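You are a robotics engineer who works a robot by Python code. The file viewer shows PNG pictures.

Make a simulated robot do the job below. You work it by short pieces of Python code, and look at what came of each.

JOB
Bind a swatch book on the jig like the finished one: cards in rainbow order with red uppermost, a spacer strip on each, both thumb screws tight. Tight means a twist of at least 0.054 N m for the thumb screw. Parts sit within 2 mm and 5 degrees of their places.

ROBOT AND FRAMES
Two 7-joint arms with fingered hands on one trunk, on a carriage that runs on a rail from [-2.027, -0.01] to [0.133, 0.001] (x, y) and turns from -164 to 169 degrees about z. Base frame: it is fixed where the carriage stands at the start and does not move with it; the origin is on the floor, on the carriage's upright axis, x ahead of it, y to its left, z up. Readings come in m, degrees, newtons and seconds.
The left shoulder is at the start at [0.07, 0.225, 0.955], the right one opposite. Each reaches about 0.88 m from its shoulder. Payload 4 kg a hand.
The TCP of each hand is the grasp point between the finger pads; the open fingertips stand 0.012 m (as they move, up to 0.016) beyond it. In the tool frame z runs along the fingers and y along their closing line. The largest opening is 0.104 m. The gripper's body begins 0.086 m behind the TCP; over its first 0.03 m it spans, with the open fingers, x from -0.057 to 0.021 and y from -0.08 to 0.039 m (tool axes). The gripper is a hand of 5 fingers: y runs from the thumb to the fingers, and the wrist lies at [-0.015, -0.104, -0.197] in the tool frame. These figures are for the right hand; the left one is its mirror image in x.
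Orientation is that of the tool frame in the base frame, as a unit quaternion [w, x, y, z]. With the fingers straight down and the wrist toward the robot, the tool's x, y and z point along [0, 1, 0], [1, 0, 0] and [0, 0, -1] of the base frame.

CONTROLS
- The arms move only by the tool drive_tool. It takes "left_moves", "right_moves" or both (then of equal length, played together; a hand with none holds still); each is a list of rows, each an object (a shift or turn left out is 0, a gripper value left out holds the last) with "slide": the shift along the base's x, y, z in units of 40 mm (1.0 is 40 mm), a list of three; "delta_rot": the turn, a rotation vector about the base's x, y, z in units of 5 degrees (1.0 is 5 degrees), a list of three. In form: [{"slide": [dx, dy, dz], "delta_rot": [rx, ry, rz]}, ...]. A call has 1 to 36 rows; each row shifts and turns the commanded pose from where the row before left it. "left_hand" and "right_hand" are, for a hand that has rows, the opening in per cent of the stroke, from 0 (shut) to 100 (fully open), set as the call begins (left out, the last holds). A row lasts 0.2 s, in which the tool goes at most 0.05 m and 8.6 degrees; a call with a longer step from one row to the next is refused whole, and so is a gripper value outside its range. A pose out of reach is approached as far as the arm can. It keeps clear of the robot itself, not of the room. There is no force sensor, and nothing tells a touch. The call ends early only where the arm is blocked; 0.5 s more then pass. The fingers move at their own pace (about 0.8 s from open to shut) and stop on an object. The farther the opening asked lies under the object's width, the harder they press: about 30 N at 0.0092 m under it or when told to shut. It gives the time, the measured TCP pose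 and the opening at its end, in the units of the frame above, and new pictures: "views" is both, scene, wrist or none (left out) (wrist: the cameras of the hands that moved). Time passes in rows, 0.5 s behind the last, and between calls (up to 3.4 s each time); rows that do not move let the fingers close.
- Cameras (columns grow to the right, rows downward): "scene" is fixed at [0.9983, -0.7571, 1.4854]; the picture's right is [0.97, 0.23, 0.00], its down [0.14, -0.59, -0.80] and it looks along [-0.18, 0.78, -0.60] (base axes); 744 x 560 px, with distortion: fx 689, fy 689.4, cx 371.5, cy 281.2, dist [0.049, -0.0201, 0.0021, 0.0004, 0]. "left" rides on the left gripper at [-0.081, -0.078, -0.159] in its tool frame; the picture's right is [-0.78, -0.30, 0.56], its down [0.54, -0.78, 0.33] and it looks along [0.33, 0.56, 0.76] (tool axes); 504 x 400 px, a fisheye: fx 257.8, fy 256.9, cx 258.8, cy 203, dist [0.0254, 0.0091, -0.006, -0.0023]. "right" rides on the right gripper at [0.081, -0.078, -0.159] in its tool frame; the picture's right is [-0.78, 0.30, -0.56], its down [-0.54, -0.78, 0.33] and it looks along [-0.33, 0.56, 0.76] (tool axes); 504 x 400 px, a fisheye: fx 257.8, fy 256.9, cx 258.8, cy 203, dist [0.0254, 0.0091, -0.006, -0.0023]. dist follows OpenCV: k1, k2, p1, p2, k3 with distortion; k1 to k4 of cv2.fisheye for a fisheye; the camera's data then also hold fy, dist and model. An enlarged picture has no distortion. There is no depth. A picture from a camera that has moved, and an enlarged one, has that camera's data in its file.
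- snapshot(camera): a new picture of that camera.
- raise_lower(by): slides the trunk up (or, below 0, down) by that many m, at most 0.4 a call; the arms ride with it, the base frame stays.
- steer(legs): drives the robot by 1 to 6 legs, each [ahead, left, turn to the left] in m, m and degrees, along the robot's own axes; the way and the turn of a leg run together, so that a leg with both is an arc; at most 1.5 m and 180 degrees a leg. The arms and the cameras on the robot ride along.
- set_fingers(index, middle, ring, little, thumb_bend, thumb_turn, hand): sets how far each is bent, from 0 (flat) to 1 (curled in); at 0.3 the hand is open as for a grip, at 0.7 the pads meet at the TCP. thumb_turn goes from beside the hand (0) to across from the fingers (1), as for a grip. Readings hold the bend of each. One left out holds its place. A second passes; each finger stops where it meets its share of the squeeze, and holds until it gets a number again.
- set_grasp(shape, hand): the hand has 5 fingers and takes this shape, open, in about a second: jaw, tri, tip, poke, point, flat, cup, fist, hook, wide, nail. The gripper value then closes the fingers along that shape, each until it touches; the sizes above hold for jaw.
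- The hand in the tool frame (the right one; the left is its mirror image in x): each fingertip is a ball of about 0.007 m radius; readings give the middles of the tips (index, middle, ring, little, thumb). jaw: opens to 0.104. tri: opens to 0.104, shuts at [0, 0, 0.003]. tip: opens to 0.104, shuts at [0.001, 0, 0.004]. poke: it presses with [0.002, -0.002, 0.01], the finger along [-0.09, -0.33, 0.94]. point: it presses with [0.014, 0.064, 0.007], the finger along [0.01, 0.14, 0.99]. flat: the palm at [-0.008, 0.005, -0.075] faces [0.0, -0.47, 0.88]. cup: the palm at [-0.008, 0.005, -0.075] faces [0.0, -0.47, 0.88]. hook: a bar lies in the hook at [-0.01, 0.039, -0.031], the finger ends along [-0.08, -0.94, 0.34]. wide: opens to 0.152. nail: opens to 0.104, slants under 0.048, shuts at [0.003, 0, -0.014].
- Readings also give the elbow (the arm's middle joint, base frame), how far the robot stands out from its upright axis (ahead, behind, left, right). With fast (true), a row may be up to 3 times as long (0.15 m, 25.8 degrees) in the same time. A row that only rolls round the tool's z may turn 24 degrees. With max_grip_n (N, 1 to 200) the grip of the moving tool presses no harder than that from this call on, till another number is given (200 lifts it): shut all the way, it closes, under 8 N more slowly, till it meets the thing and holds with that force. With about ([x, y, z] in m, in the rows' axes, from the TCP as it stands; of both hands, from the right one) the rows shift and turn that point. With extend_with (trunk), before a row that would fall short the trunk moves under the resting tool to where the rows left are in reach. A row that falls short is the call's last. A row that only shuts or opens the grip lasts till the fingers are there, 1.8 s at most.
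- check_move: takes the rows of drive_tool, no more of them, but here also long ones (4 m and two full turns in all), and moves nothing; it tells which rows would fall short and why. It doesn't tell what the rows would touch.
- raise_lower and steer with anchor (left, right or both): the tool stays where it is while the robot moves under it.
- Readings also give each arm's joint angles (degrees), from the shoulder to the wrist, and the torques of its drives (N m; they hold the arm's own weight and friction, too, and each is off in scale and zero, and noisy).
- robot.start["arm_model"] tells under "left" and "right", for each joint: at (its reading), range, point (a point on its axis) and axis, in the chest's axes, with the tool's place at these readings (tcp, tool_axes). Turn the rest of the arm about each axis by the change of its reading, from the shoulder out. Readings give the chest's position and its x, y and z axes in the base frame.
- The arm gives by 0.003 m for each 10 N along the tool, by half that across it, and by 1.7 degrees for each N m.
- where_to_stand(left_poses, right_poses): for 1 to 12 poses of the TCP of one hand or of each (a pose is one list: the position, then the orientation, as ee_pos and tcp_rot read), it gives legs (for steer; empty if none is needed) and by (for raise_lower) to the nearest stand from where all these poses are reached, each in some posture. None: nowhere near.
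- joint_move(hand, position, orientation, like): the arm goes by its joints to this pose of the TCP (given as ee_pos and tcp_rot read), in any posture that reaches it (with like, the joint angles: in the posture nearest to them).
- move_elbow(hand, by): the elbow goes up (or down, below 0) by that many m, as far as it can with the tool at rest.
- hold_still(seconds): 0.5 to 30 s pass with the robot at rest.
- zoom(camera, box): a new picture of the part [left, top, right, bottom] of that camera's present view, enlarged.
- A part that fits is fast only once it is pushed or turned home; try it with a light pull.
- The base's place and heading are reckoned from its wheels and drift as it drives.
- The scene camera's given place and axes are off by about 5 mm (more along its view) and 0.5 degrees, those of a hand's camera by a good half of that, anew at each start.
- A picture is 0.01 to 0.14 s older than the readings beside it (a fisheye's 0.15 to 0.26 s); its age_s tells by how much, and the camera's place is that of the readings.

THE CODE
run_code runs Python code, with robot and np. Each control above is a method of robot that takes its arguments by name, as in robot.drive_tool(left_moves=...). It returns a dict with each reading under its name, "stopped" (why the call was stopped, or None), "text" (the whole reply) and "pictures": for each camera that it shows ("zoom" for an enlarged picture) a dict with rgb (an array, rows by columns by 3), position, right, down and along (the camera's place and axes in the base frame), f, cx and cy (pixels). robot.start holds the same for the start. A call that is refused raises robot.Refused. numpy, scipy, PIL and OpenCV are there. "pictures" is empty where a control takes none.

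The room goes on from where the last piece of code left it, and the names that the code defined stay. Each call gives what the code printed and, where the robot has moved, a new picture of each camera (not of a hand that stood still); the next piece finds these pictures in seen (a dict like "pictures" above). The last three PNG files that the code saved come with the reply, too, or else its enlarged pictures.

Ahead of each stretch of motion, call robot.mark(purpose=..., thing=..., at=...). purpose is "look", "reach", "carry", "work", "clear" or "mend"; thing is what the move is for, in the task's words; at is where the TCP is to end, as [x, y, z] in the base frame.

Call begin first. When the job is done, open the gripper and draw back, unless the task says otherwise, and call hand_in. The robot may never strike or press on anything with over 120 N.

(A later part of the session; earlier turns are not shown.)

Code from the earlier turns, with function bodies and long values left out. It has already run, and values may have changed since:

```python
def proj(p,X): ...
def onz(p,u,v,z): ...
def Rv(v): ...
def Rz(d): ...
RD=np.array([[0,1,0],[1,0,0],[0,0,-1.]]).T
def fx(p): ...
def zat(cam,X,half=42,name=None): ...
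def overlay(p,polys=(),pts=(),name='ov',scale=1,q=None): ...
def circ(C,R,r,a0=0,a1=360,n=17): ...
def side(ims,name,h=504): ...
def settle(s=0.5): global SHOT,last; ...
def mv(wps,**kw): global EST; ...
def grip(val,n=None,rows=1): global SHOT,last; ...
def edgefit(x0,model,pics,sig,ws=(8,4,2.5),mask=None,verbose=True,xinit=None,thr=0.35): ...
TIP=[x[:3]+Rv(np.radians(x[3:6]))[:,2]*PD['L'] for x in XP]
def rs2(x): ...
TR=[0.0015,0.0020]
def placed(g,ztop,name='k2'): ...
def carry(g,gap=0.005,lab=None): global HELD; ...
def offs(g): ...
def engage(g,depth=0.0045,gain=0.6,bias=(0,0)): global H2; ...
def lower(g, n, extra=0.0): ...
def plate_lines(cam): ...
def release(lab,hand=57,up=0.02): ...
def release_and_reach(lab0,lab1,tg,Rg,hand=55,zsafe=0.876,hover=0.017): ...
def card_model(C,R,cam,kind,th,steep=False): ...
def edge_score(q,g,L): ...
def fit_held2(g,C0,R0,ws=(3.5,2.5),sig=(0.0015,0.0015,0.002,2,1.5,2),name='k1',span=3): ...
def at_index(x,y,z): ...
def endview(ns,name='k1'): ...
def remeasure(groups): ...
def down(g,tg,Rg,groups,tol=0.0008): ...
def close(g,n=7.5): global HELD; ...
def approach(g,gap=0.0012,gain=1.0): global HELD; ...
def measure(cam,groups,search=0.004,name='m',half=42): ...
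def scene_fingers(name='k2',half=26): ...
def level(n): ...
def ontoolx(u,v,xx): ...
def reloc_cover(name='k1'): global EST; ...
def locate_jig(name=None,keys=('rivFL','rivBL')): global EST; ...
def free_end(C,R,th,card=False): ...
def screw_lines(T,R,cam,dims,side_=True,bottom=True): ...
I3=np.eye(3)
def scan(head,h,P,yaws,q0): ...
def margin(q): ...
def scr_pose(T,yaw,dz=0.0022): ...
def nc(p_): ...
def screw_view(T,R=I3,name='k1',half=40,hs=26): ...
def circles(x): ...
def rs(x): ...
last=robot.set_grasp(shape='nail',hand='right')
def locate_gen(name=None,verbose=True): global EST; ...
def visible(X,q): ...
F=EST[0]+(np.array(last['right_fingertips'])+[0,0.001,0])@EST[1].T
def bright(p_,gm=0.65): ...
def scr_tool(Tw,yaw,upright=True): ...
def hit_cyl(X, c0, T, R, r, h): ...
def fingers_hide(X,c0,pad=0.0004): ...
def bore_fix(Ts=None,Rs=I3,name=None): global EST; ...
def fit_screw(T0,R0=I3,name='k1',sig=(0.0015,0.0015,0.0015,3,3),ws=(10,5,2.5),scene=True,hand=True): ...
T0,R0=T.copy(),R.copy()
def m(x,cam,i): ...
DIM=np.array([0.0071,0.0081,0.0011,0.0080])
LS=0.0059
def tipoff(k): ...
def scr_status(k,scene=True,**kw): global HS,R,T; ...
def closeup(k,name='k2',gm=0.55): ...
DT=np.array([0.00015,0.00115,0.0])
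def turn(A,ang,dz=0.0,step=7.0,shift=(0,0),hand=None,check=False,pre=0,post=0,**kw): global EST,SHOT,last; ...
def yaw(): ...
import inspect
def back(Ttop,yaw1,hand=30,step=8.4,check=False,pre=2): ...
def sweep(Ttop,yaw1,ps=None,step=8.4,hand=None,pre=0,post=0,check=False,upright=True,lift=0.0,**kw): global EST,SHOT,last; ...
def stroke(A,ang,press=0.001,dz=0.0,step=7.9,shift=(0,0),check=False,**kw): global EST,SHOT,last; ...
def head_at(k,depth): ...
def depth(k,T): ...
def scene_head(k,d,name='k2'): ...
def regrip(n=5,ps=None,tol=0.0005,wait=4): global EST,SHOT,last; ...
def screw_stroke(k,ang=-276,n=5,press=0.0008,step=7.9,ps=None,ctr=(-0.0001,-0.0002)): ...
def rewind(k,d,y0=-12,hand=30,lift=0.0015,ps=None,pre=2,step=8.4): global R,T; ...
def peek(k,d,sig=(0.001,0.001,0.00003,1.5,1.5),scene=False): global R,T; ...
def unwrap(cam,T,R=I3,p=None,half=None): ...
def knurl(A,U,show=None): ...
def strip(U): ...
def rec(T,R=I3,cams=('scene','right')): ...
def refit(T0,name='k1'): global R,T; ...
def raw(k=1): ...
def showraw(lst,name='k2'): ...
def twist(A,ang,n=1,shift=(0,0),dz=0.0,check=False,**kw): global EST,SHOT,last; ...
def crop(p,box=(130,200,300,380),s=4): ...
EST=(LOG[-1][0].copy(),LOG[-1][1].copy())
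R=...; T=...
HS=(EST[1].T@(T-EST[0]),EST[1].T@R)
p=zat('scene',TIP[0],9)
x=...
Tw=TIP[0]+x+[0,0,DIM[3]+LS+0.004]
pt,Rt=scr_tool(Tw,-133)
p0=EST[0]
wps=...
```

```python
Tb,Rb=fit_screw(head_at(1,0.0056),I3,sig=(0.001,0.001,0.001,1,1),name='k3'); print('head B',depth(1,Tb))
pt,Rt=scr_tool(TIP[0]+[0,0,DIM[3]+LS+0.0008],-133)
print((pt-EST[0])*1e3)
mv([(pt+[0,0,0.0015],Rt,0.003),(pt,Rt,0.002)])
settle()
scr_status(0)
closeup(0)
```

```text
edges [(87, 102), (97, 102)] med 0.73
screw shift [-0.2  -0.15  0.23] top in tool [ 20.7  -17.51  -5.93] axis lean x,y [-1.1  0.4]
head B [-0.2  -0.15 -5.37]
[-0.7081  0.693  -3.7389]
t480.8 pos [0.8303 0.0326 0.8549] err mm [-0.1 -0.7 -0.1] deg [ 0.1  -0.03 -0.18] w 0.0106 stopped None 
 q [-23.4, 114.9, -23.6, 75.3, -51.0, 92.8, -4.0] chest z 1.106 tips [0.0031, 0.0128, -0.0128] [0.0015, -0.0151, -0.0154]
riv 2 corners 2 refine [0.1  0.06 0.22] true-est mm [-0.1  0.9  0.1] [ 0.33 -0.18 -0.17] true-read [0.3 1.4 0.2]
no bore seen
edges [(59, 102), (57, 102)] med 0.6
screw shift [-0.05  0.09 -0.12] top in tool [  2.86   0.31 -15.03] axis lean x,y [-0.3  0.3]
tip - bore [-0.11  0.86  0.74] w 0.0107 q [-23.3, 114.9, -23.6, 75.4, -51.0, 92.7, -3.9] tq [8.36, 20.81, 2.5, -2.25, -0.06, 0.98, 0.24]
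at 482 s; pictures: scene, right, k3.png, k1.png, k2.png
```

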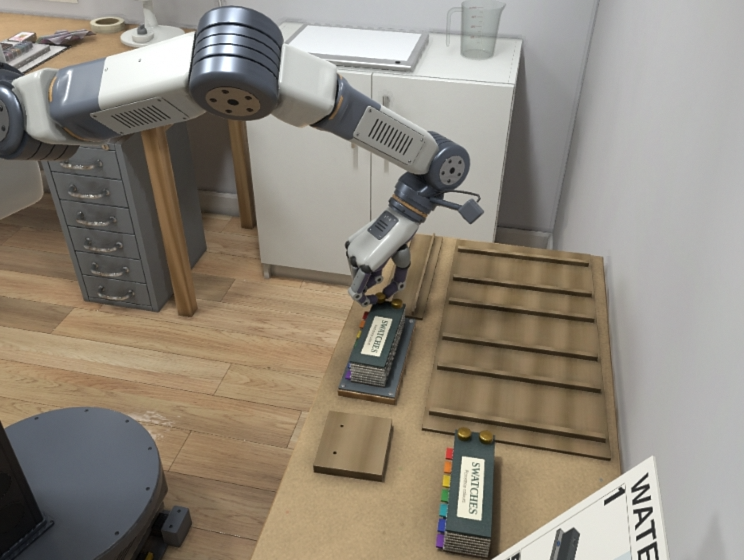

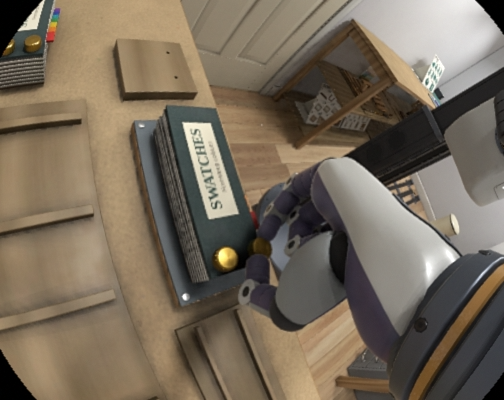

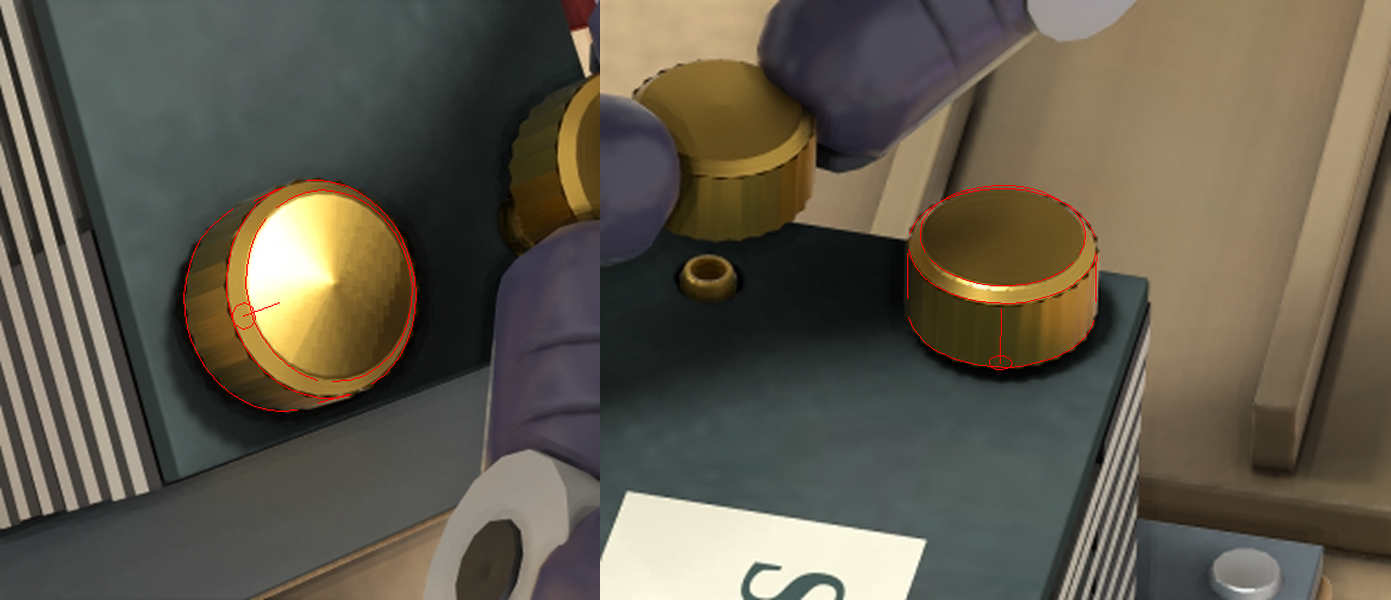

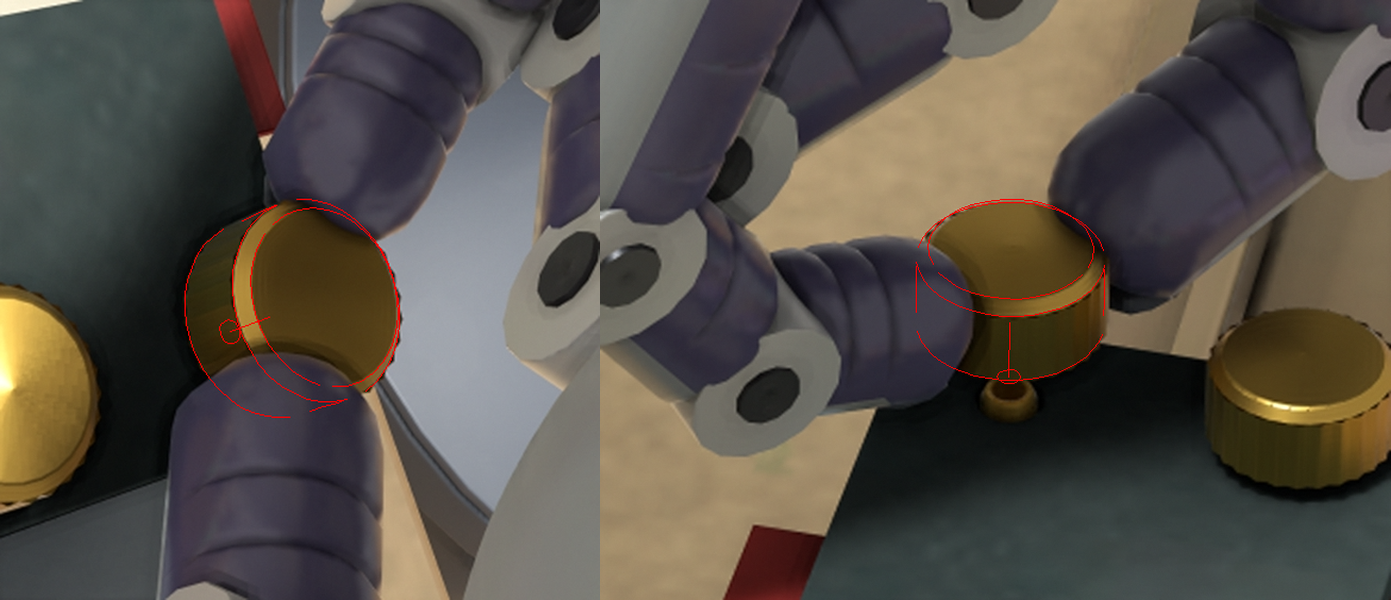

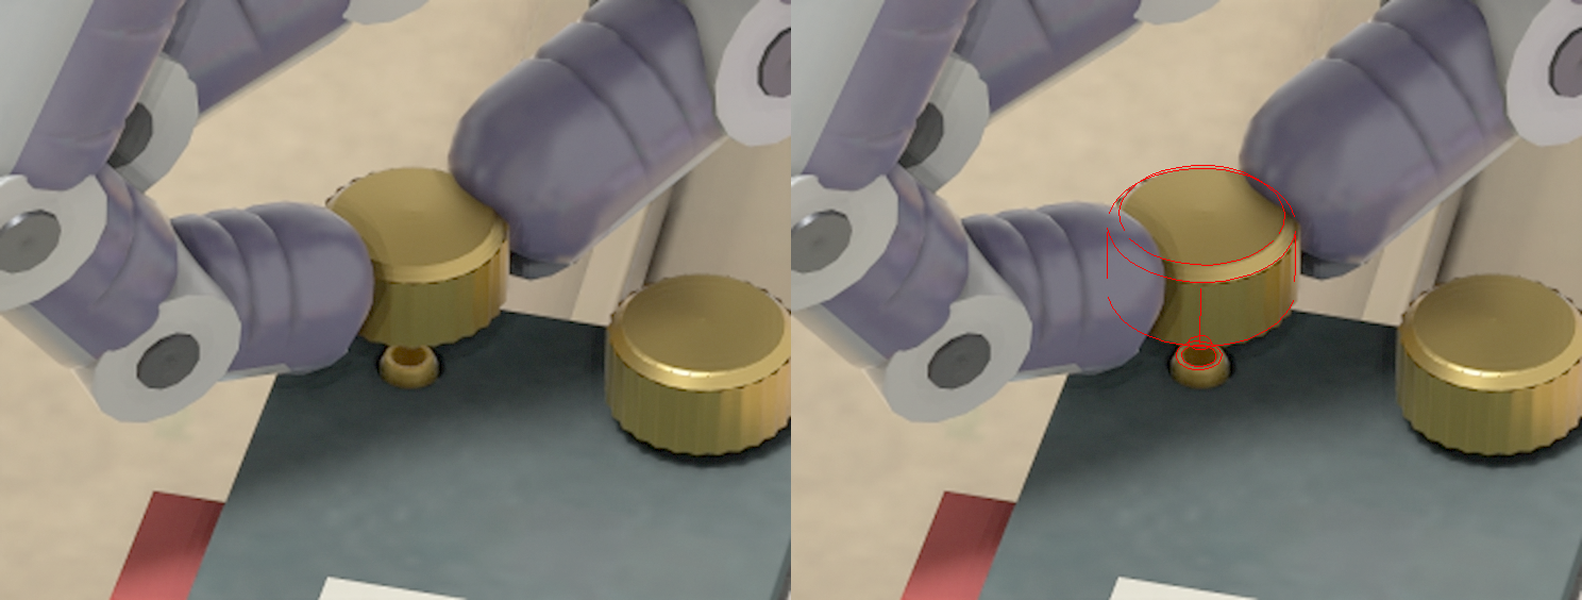

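```python
p0=EST[0]; d=np.array([0.0001,-0.0007,0])
mv([(p0+d-[0,0,0.0002],None,0.0008),(p0+d-[0,0,0.0026],None,0.0012)])
settle()
scr_status(0)
closeup(0)
```

```text
t482.8 pos [0.8286 0.0326 0.8516] err mm [-1.8 -1.  -0.9] deg [-0.23  0.14 -0.01] w 0.0107 stopped None 
 q [-23.6, 114.6, -23.5, 75.3, -51.2, 92.5, -3.9] chest z 1.1059 tips [0.0046, 0.0118, -0.0139] [0.0015, -0.0151, -0.0154]
riv 2 corners 2 refine [ 0.08 -0.01  0.13] true-est mm [-0.2 -0.1 -0.6] [-0.1  -0.07  0.03] true-read [1.7 0.8 0.3]
no bore seen
edges [(59, 102), (59, 102)] med 0.62
screw shift [ 0.16  0.01 -0.03] top in tool [  2.97   0.19 -15.  ] axis lean x,y [-0.1  1. ]
tip - bore [-0.11 -0.02 -2.47] w 0.0107 q [-23.6, 114.6, -23.6, 75.3, -51.2, 92.5, -3.9] tq [8.08, 21.37, 3.22, -2.6, -0.06, 1.05, 0.17]
at 483 s; pictures: scene, k1.png, k2.png
```

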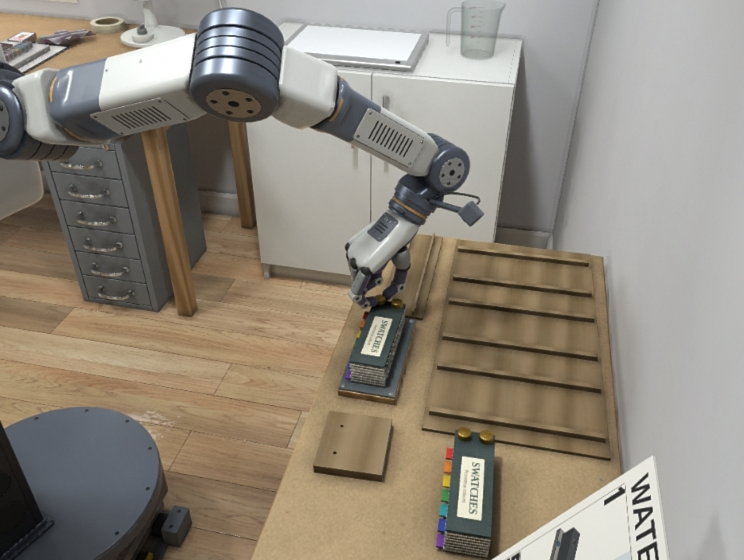

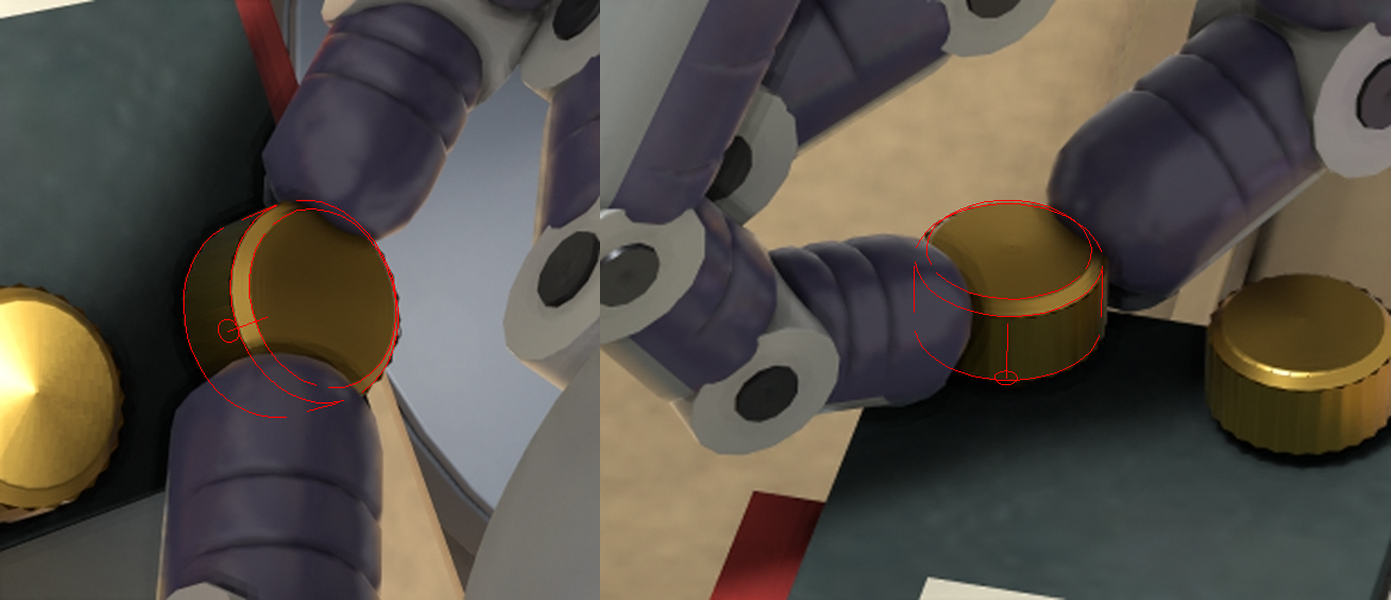

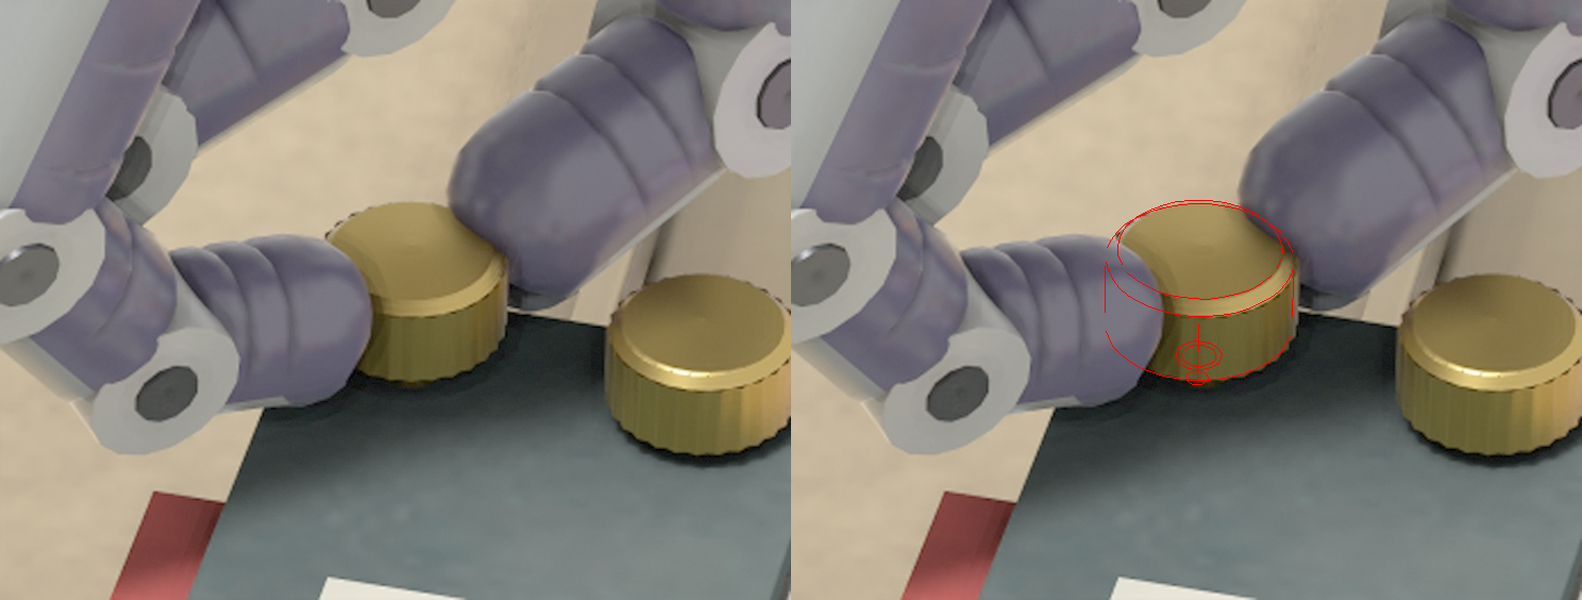

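```python
A=T.copy()
stroke(A,89,press=0.0,dz=-0.0003,step=8.4,check=True)
robot.mark(purpose="work",thing="thumb screw",at=(EST[0]+EST[1]@DT-[0,0,0.001]).round(4).tolist())
stroke(A,89,press=0.0,dz=-0.0003,step=8.4,shift=(0,-0.0002))
settle()
locate_gen()
T,R=fit_screw(EST[0]+EST[1]@HS[0],I3,scene=False,sig=(0.001,0.001,0.0003,2,2)); print(depth(0,T))
r0=raw(0)
showraw([r0])
```

```text
12 every row is in reach
t486.3 pos [0.8307 0.0288 0.8523] err mm [ 0.3 -0.5  0.7] deg [-0.22 -0.47 -0.32] w 0.0125 stopped None 
 q [-6.9, 129.1, -45.4, 113.7, -102.0, 55.2, -40.2] chest z 1.1057 tips [0.0031, 0.0117, -0.0145] [0.0031, -0.0162, -0.015]
riv 1 corners 2 refine [-0.12  0.57  0.89] true-est mm [-0.3 -0.6  0.2] [ 0.09 -0.22 -0.1 ] true-read [-0.7 -0.2 -0.6]
edges [(29, 102)] med 1.14
screw shift [ 0.5  -0.73 -0.  ] top in tool [  2.8    1.06 -14.99] axis lean x,y [ 1.7 -0.8]
[ 0.03 -1.32 -2.53]
at 487 s; pictures: scene, right, k1.png, k2.png
```

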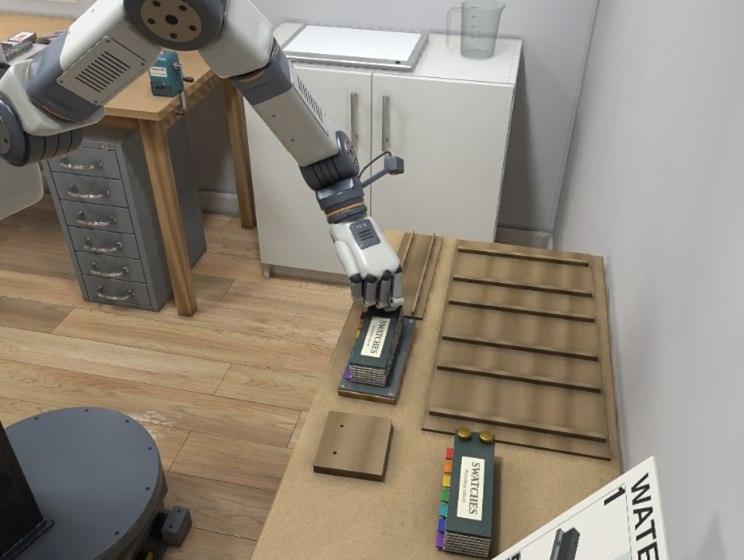

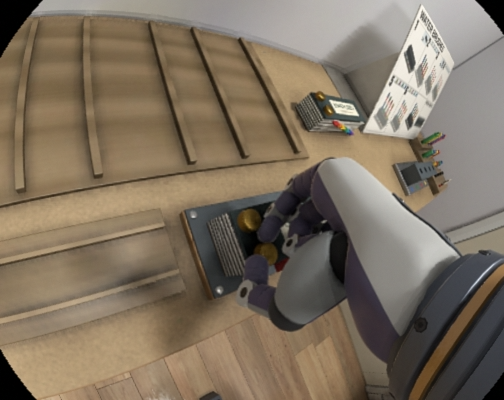

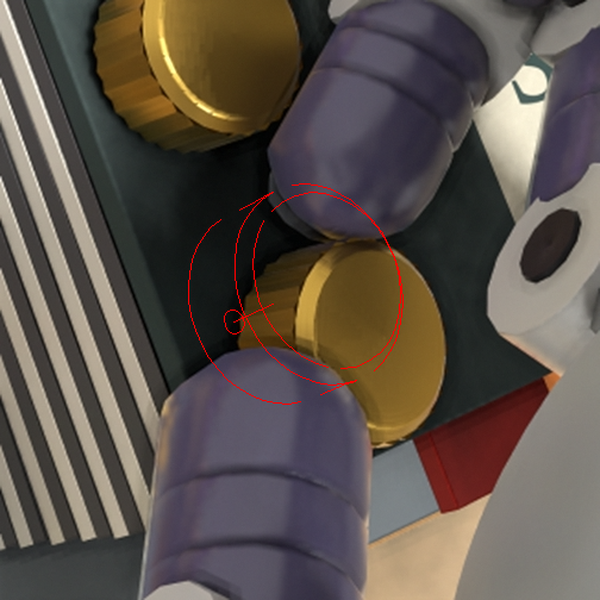

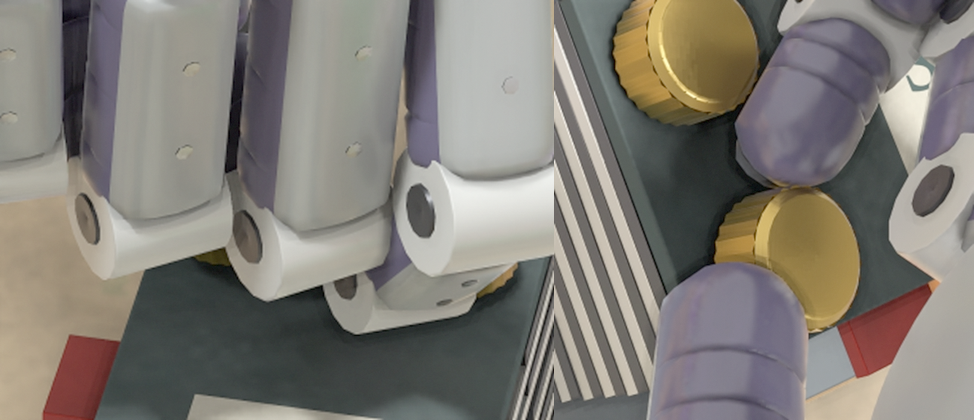

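```python
a=zat('right',head_at(0,0.0025)-[0,0,0.005],34); b=zat('scene',head_at(0,0.0025)-[0,0,0.005],14)
side([bright(a,0.55),bright(b,0.55)],'k2',h=760)
# ray through the centre of the top face
pk=zat('right',EST[0]+EST[1]@HS[0]-[0,0,0.003],22); q=fx(pk)
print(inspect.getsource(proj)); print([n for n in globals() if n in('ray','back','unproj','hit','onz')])
print(last['text'])
```

```text
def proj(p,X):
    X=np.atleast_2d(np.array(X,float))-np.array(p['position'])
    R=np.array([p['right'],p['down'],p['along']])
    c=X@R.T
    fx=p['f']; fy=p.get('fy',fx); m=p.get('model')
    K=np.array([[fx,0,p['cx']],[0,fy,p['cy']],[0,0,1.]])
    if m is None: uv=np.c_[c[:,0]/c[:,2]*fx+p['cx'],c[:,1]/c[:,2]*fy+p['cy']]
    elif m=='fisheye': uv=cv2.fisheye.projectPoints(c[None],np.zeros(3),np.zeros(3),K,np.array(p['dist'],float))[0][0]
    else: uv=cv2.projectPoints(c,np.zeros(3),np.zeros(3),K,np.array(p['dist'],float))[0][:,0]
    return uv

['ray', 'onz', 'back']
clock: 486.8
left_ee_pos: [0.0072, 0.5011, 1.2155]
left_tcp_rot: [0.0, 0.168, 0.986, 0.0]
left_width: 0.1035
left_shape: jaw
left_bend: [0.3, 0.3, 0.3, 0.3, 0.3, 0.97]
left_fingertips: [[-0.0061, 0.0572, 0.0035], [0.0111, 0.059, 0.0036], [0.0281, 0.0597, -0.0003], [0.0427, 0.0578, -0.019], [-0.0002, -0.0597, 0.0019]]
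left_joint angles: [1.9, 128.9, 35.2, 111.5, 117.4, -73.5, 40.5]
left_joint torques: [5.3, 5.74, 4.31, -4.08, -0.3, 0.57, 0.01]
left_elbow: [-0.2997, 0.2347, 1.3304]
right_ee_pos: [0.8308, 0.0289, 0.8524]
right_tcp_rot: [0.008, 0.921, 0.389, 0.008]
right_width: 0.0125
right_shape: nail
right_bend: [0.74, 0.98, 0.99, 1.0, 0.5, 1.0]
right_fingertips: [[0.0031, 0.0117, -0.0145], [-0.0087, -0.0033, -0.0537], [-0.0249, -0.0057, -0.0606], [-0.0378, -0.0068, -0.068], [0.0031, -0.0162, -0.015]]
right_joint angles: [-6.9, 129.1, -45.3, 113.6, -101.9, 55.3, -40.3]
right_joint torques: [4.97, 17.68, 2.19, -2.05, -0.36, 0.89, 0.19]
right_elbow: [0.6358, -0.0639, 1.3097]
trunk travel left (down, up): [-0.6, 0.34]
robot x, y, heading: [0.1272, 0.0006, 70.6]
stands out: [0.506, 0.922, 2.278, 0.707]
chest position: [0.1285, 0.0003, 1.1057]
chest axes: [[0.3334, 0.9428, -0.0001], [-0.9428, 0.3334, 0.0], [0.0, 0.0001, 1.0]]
at 487 s; pictures: k2.png
```

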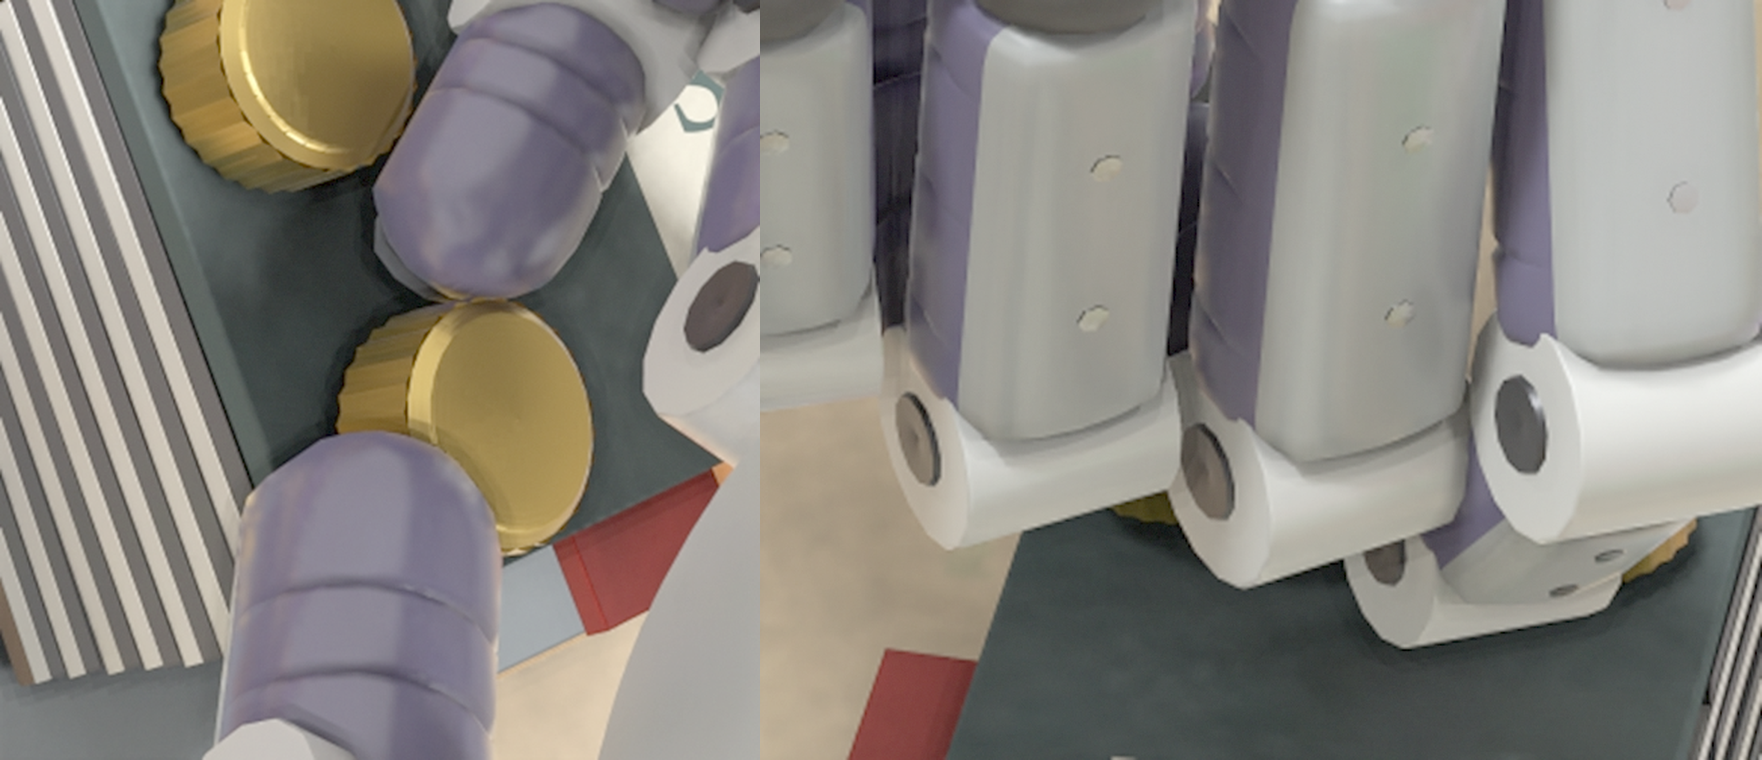

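```python
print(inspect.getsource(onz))
pk=zat('right',head_at(0,0.0025)-[0,0,0.005],34); q=fx(pk); s=pk['rgb'].shape[0]/760
for z in (0.8660,0.8670):
    T0=onz(q,(512*s,425*s),z); print(z,depth(0,T0))
T0=onz(q,(512*s,425*s),0.8668)
T,R=fit_screw(T0,Rv(np.radians([0,-6,0])),scene=False,sig=(0.001,0.001,0.001,8,8),ws=(20,12,6,3),name='k1'); print('A',depth(0,T),'tip',((T-R[:,2]*(DIM[3]+LS)-TIP[0])*1e3).round(2))
Tb,Rb=fit_screw(head_at(1,0.0054),I3,scene=False,sig=(0.003,0.003,0.0001,4,4),ws=(30,20,12,6,3),name='k3'); print('B',depth(1,Tb))
placed('front',level(14)+0.003,name='k2')
F=EST[0]+(np.array(last['right_fingertips'])+[0,0.001,0])@EST[1].T; print(((F-Tb)*1e3).round(1)[[0,4]],((F-T)*1e3).round(1)[[0,4]])
```

```text
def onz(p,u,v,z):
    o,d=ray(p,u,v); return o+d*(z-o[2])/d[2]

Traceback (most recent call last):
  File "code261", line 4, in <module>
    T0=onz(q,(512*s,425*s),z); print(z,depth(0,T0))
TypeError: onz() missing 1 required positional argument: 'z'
at 487 s; pictures: 2173_zoom.png
```

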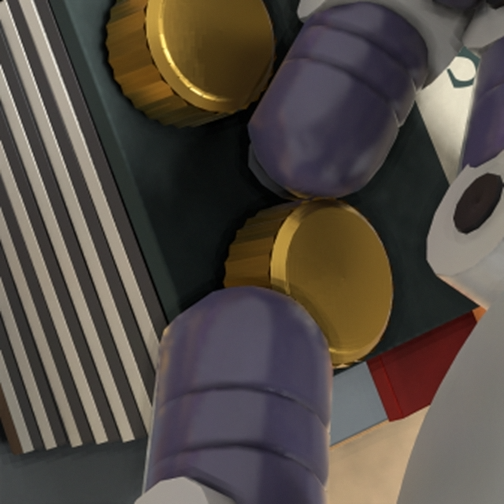

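```python
for z in (0.8660,0.8670):
    T0=onz(q,512*s,425*s,z); print(z,depth(0,T0))
T0=onz(q,512*s,425*s,0.8668)
T,R=fit_screw(T0,Rv(np.radians([0,-6,0])),scene=False,sig=(0.001,0.001,0.001,8,8),ws=(20,12,6,3),name='k1'); print('A',depth(0,T),'tip',((T-R[:,2]*(DIM[3]+LS)-TIP[0])*1e3).round(2))
Tb,Rb=fit_screw(head_at(1,0.0054),I3,scene=False,sig=(0.003,0.003,0.0001,4,4),ws=(30,20,12,6,3),name='k3'); print('B',depth(1,Tb))
placed('front',level(14)+0.003,name='k2')
F=EST[0]+(np.array(last['right_fingertips'])+[0,0.001,0])@EST[1].T; print(((F-Tb)*1e3).round(1)[[0,4]],((F-T)*1e3).round(1)[[0,4]])
```

```text
0.866 [-5.94 -4.66 -3.38]
0.867 [-5.92 -3.87 -2.38]
edges [(65, 102)] med 0.45
screw shift [ 0.16 -0.08  0.19] top in tool [ -3.23  -1.15 -15.23] axis lean x,y [-7.2 -4.3]
A [-5.76 -4.1  -2.39] tip [-4.01 -3.07 -2.24]
edges [(77, 102)] med 0.98
screw shift [-3.33 -2.54  0.02] top in tool [ 17.81  18.   -11.7 ] axis lean x,y [7.7 2.3]
B [-3.33 -2.54 -5.38]
edges [(19, 45), (22, 34)] med 0.71
placed front shift mm [-0.88 -2.45 -0.02] yaw 0.22 centre shift [-0.65 -2.45]
[[-14.1  -6.8   2.6]
 [-34.1  12.6   2.6]] [[14.4 -5.1 -0.4]
 [-5.6 14.3 -0.4]]
at 487 s; pictures: k1.png, k3.png, k2.png
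```

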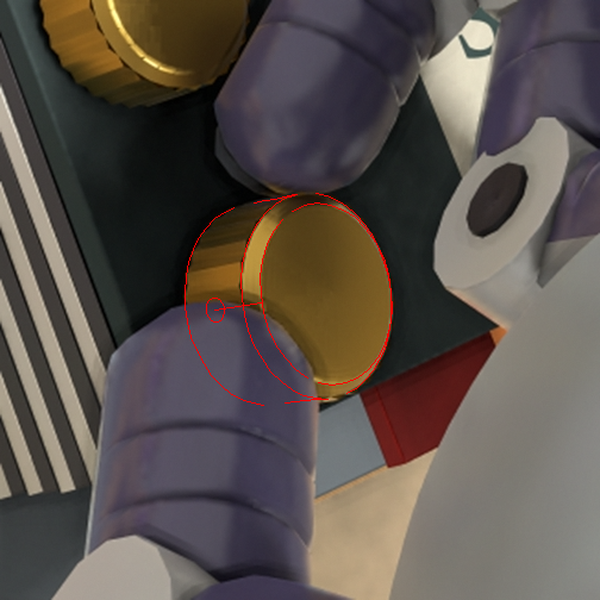

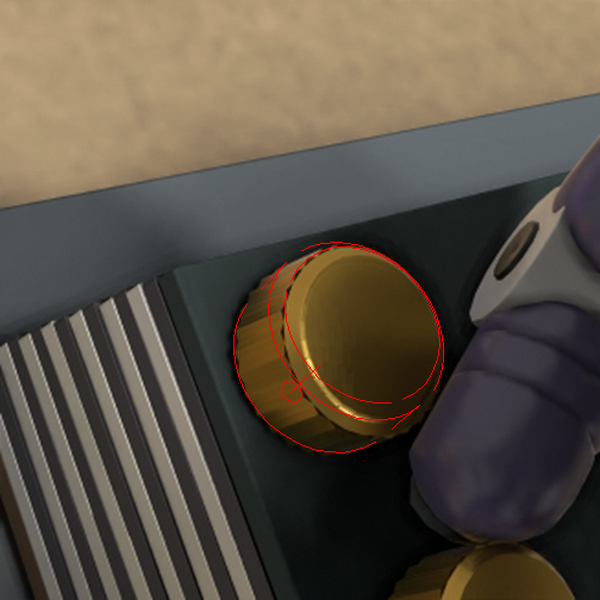

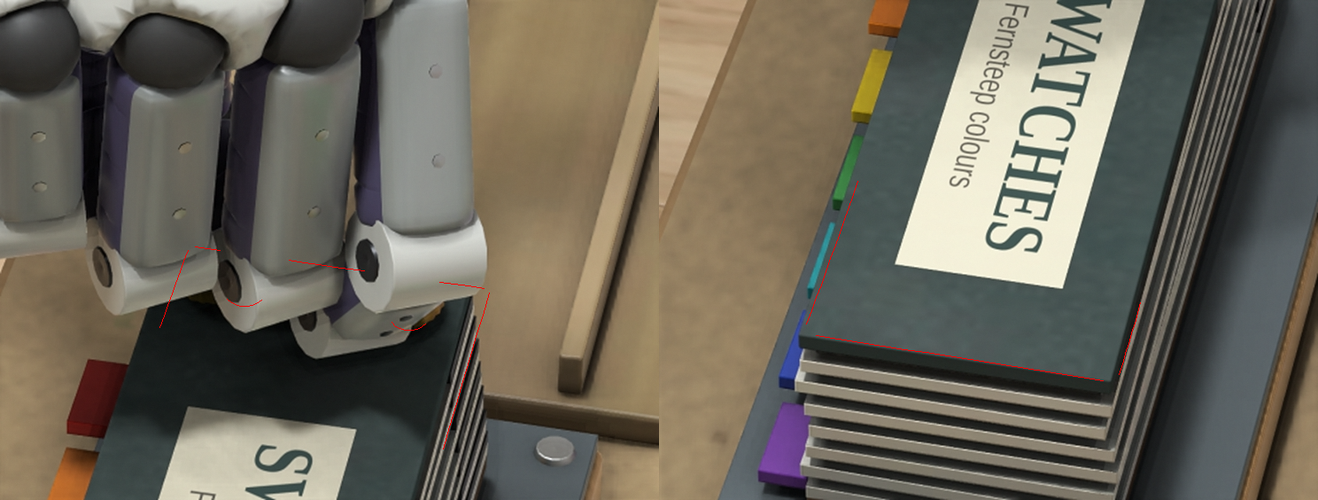

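```python
robot.mark(purpose="mend",thing="thumb screw",at=(EST[0]+EST[1]@DT).round(4).tolist())
grip(24)
settle()
locate_gen()
T,R=fit_screw(head_at(0,0.0025),I3,scene=False,sig=(0.002,0.002,0.0001,3,3),ws=(24,14,8,4,2.5),name='k1'); print('A',depth(0,T))
Tb,Rb=fit_screw(head_at(1,0.0054),I3,scene=False,sig=(0.002,0.002,0.0001,3,3),ws=(24,14,8,4,2.5),name='k3'); print('B',depth(1,Tb))
placed('front',level(14)+0.003,name='k2')
```

```text
t488.2 pos [0.8307 0.0288 0.8523] err mm [0.6 0.1 0.5] deg [-0.2  -0.2  -0.11] w 0.0247 stopped None 
 q [-6.9, 129.1, -45.3, 113.6, -101.9, 55.2, -40.3] chest z 1.1057 tips [0.0021, 0.0193, -0.0136] [0.0026, -0.0201, -0.0155]
riv 1 corners 2 refine [-0.13  0.55  0.89] true-est mm [-0.1 -0.  -0. ] [ 0.01 -0.01 -0.02] true-read [-0.7 -0.1 -0.5]
edges [(91, 102)] med 0.51
screw shift [-0.79 -0.4   0.01] top in tool [  3.    -0.13 -15.07] axis lean x,y [-1.4 -0.6]
A [-0.79 -0.4  -2.49]
edges [(95, 102)] med 0.74
screw shift [-0.38 -0.75  0.02] top in tool [ 21.26  18.91 -11.66] axis lean x,y [ 1.  -1.4]
B [-0.38 -0.75 -5.38]
edges [(27, 45), (22, 34)] med 0.26
placed front shift mm [ 0.52 -0.84 -0.05] yaw -0.42 centre shift [ 0.08 -0.84]
at 489 s; pictures: scene, right, k1.png, k3.png, k2.png
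```

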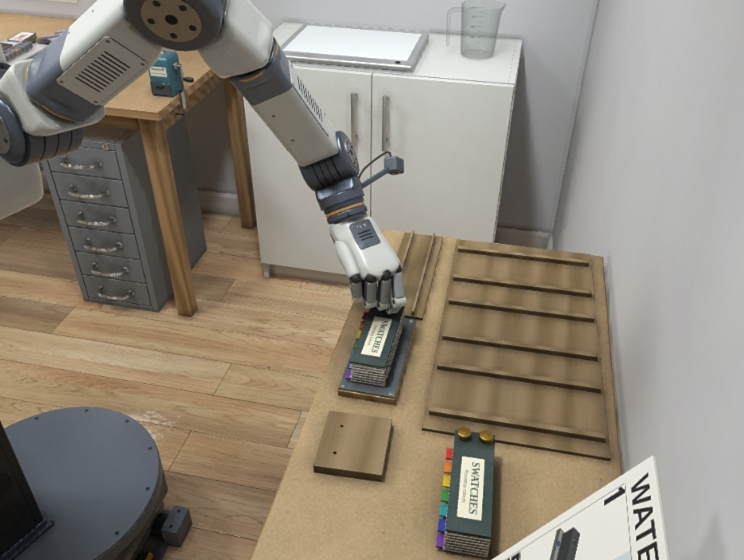

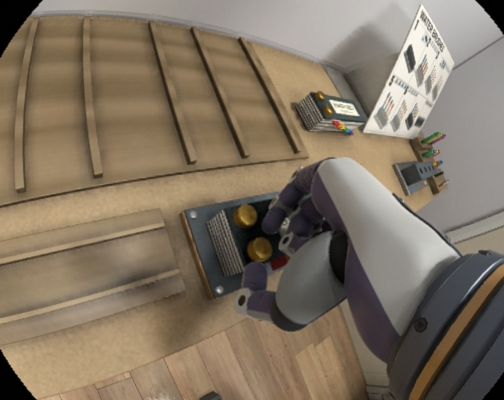

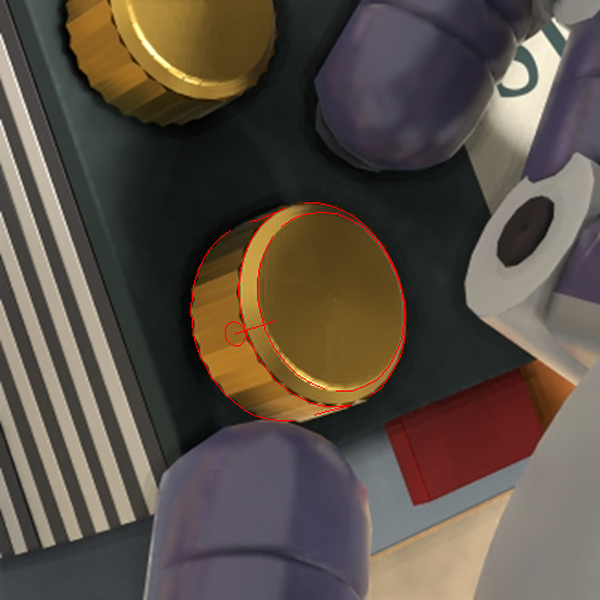

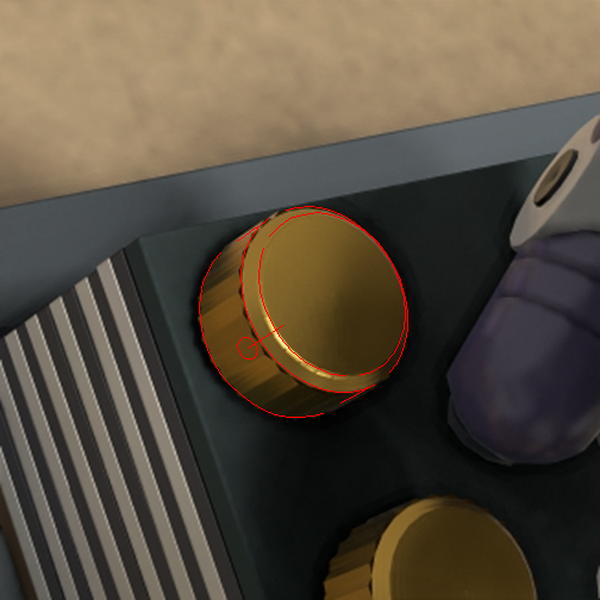

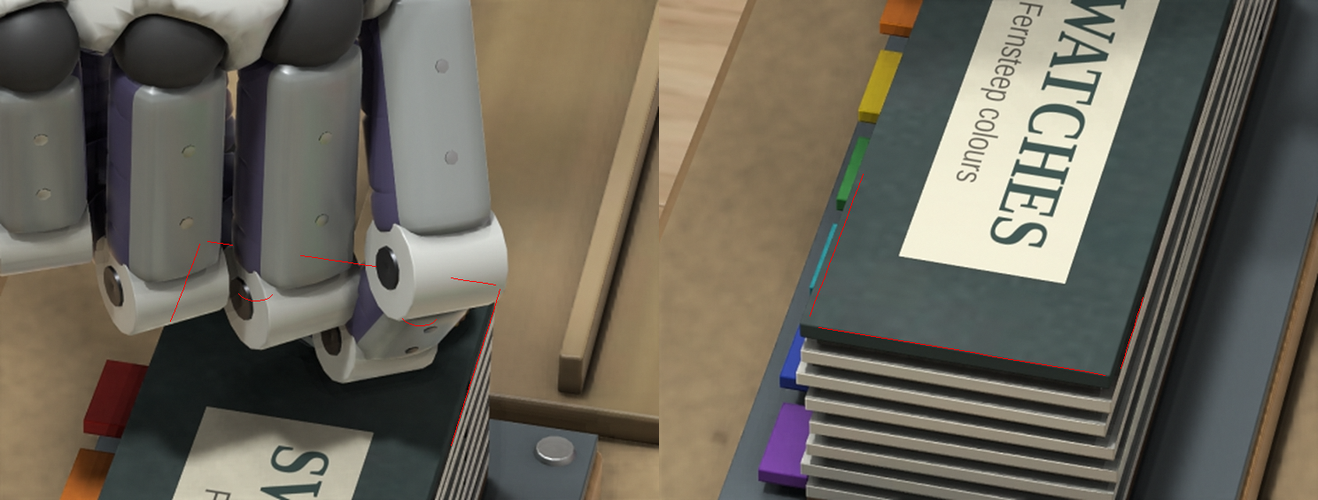

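```python
PS=np.array([0.0027,0.0002,-0.0157])
robot.mark(purpose="work",thing="thumb screw",at=(head_at(0,0.0027)+Rz(-136)@RD@(DT-PS)).round(4).tolist())
regrip(5)
r0=raw(0)
print(yaw())
stroke(T,-92,press=0.0009,dz=-0.0002,shift=(0.0004,0.0),step=8.4)
settle()
r1=raw(0)
side([crop(r0[1],(140,180,310,360)),crop(r1[1],(140,180,310,360))],'k3',h=720)
HS=(PS.copy(),EST[1].T)
scr_status(0,ws=(14,8,4,2.5))
```

```text
regrip shift [-0.02  0.44 -0.64]
t490.6 pos [0.8309 0.0286 0.8514] err mm [ 0.9 -0.5  0.2] deg [-0.27 -0.33 -0.09] w 0.0105 stopped None 
 q [-7.1, 128.9, -45.2, 113.4, -102.0, 55.3, -40.2] chest z 1.1057 tips [0.0029, 0.0129, -0.0127] [0.0034, -0.0138, -0.0145]
-44.27067034245779
t493.7 pos [0.8296 0.032  0.8512] err mm [-0.7 -0.8  1.1] deg [-0.14  0.02 -0.04] w 0.0105 stopped None 
 q [-24.0, 113.9, -23.0, 74.0, -50.2, 93.2, -1.8] chest z 1.1063 tips [0.0029, 0.0129, -0.0127] [0.0034, -0.0138, -0.0145]
riv 2 corners 2 refine [0.13 0.04 0.23] true-est mm [ 0.6 -0.   0.6] [ 0.09 -0.15  0.09] true-read [ 1.4  0.8 -0.4]
no bore seen
edges [(64, 102), (65, 102)] med 0.49
screw shift [-0.1  -0.06  0.3 ] top in tool [  2.68   0.31 -16.  ] axis lean x,y [-0.2 -0.1]
tip - bore [ 0.08 -0.48 -2.67] w 0.0106 q [-23.9, 113.9, -23.1, 74.1, -50.3, 93.2, -1.9] tq [7.72, 19.94, 3.05, -1.9, 0.0, 0.74, 0.17]
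at 495 s; pictures: scene, right, k3.png, k1.png
```

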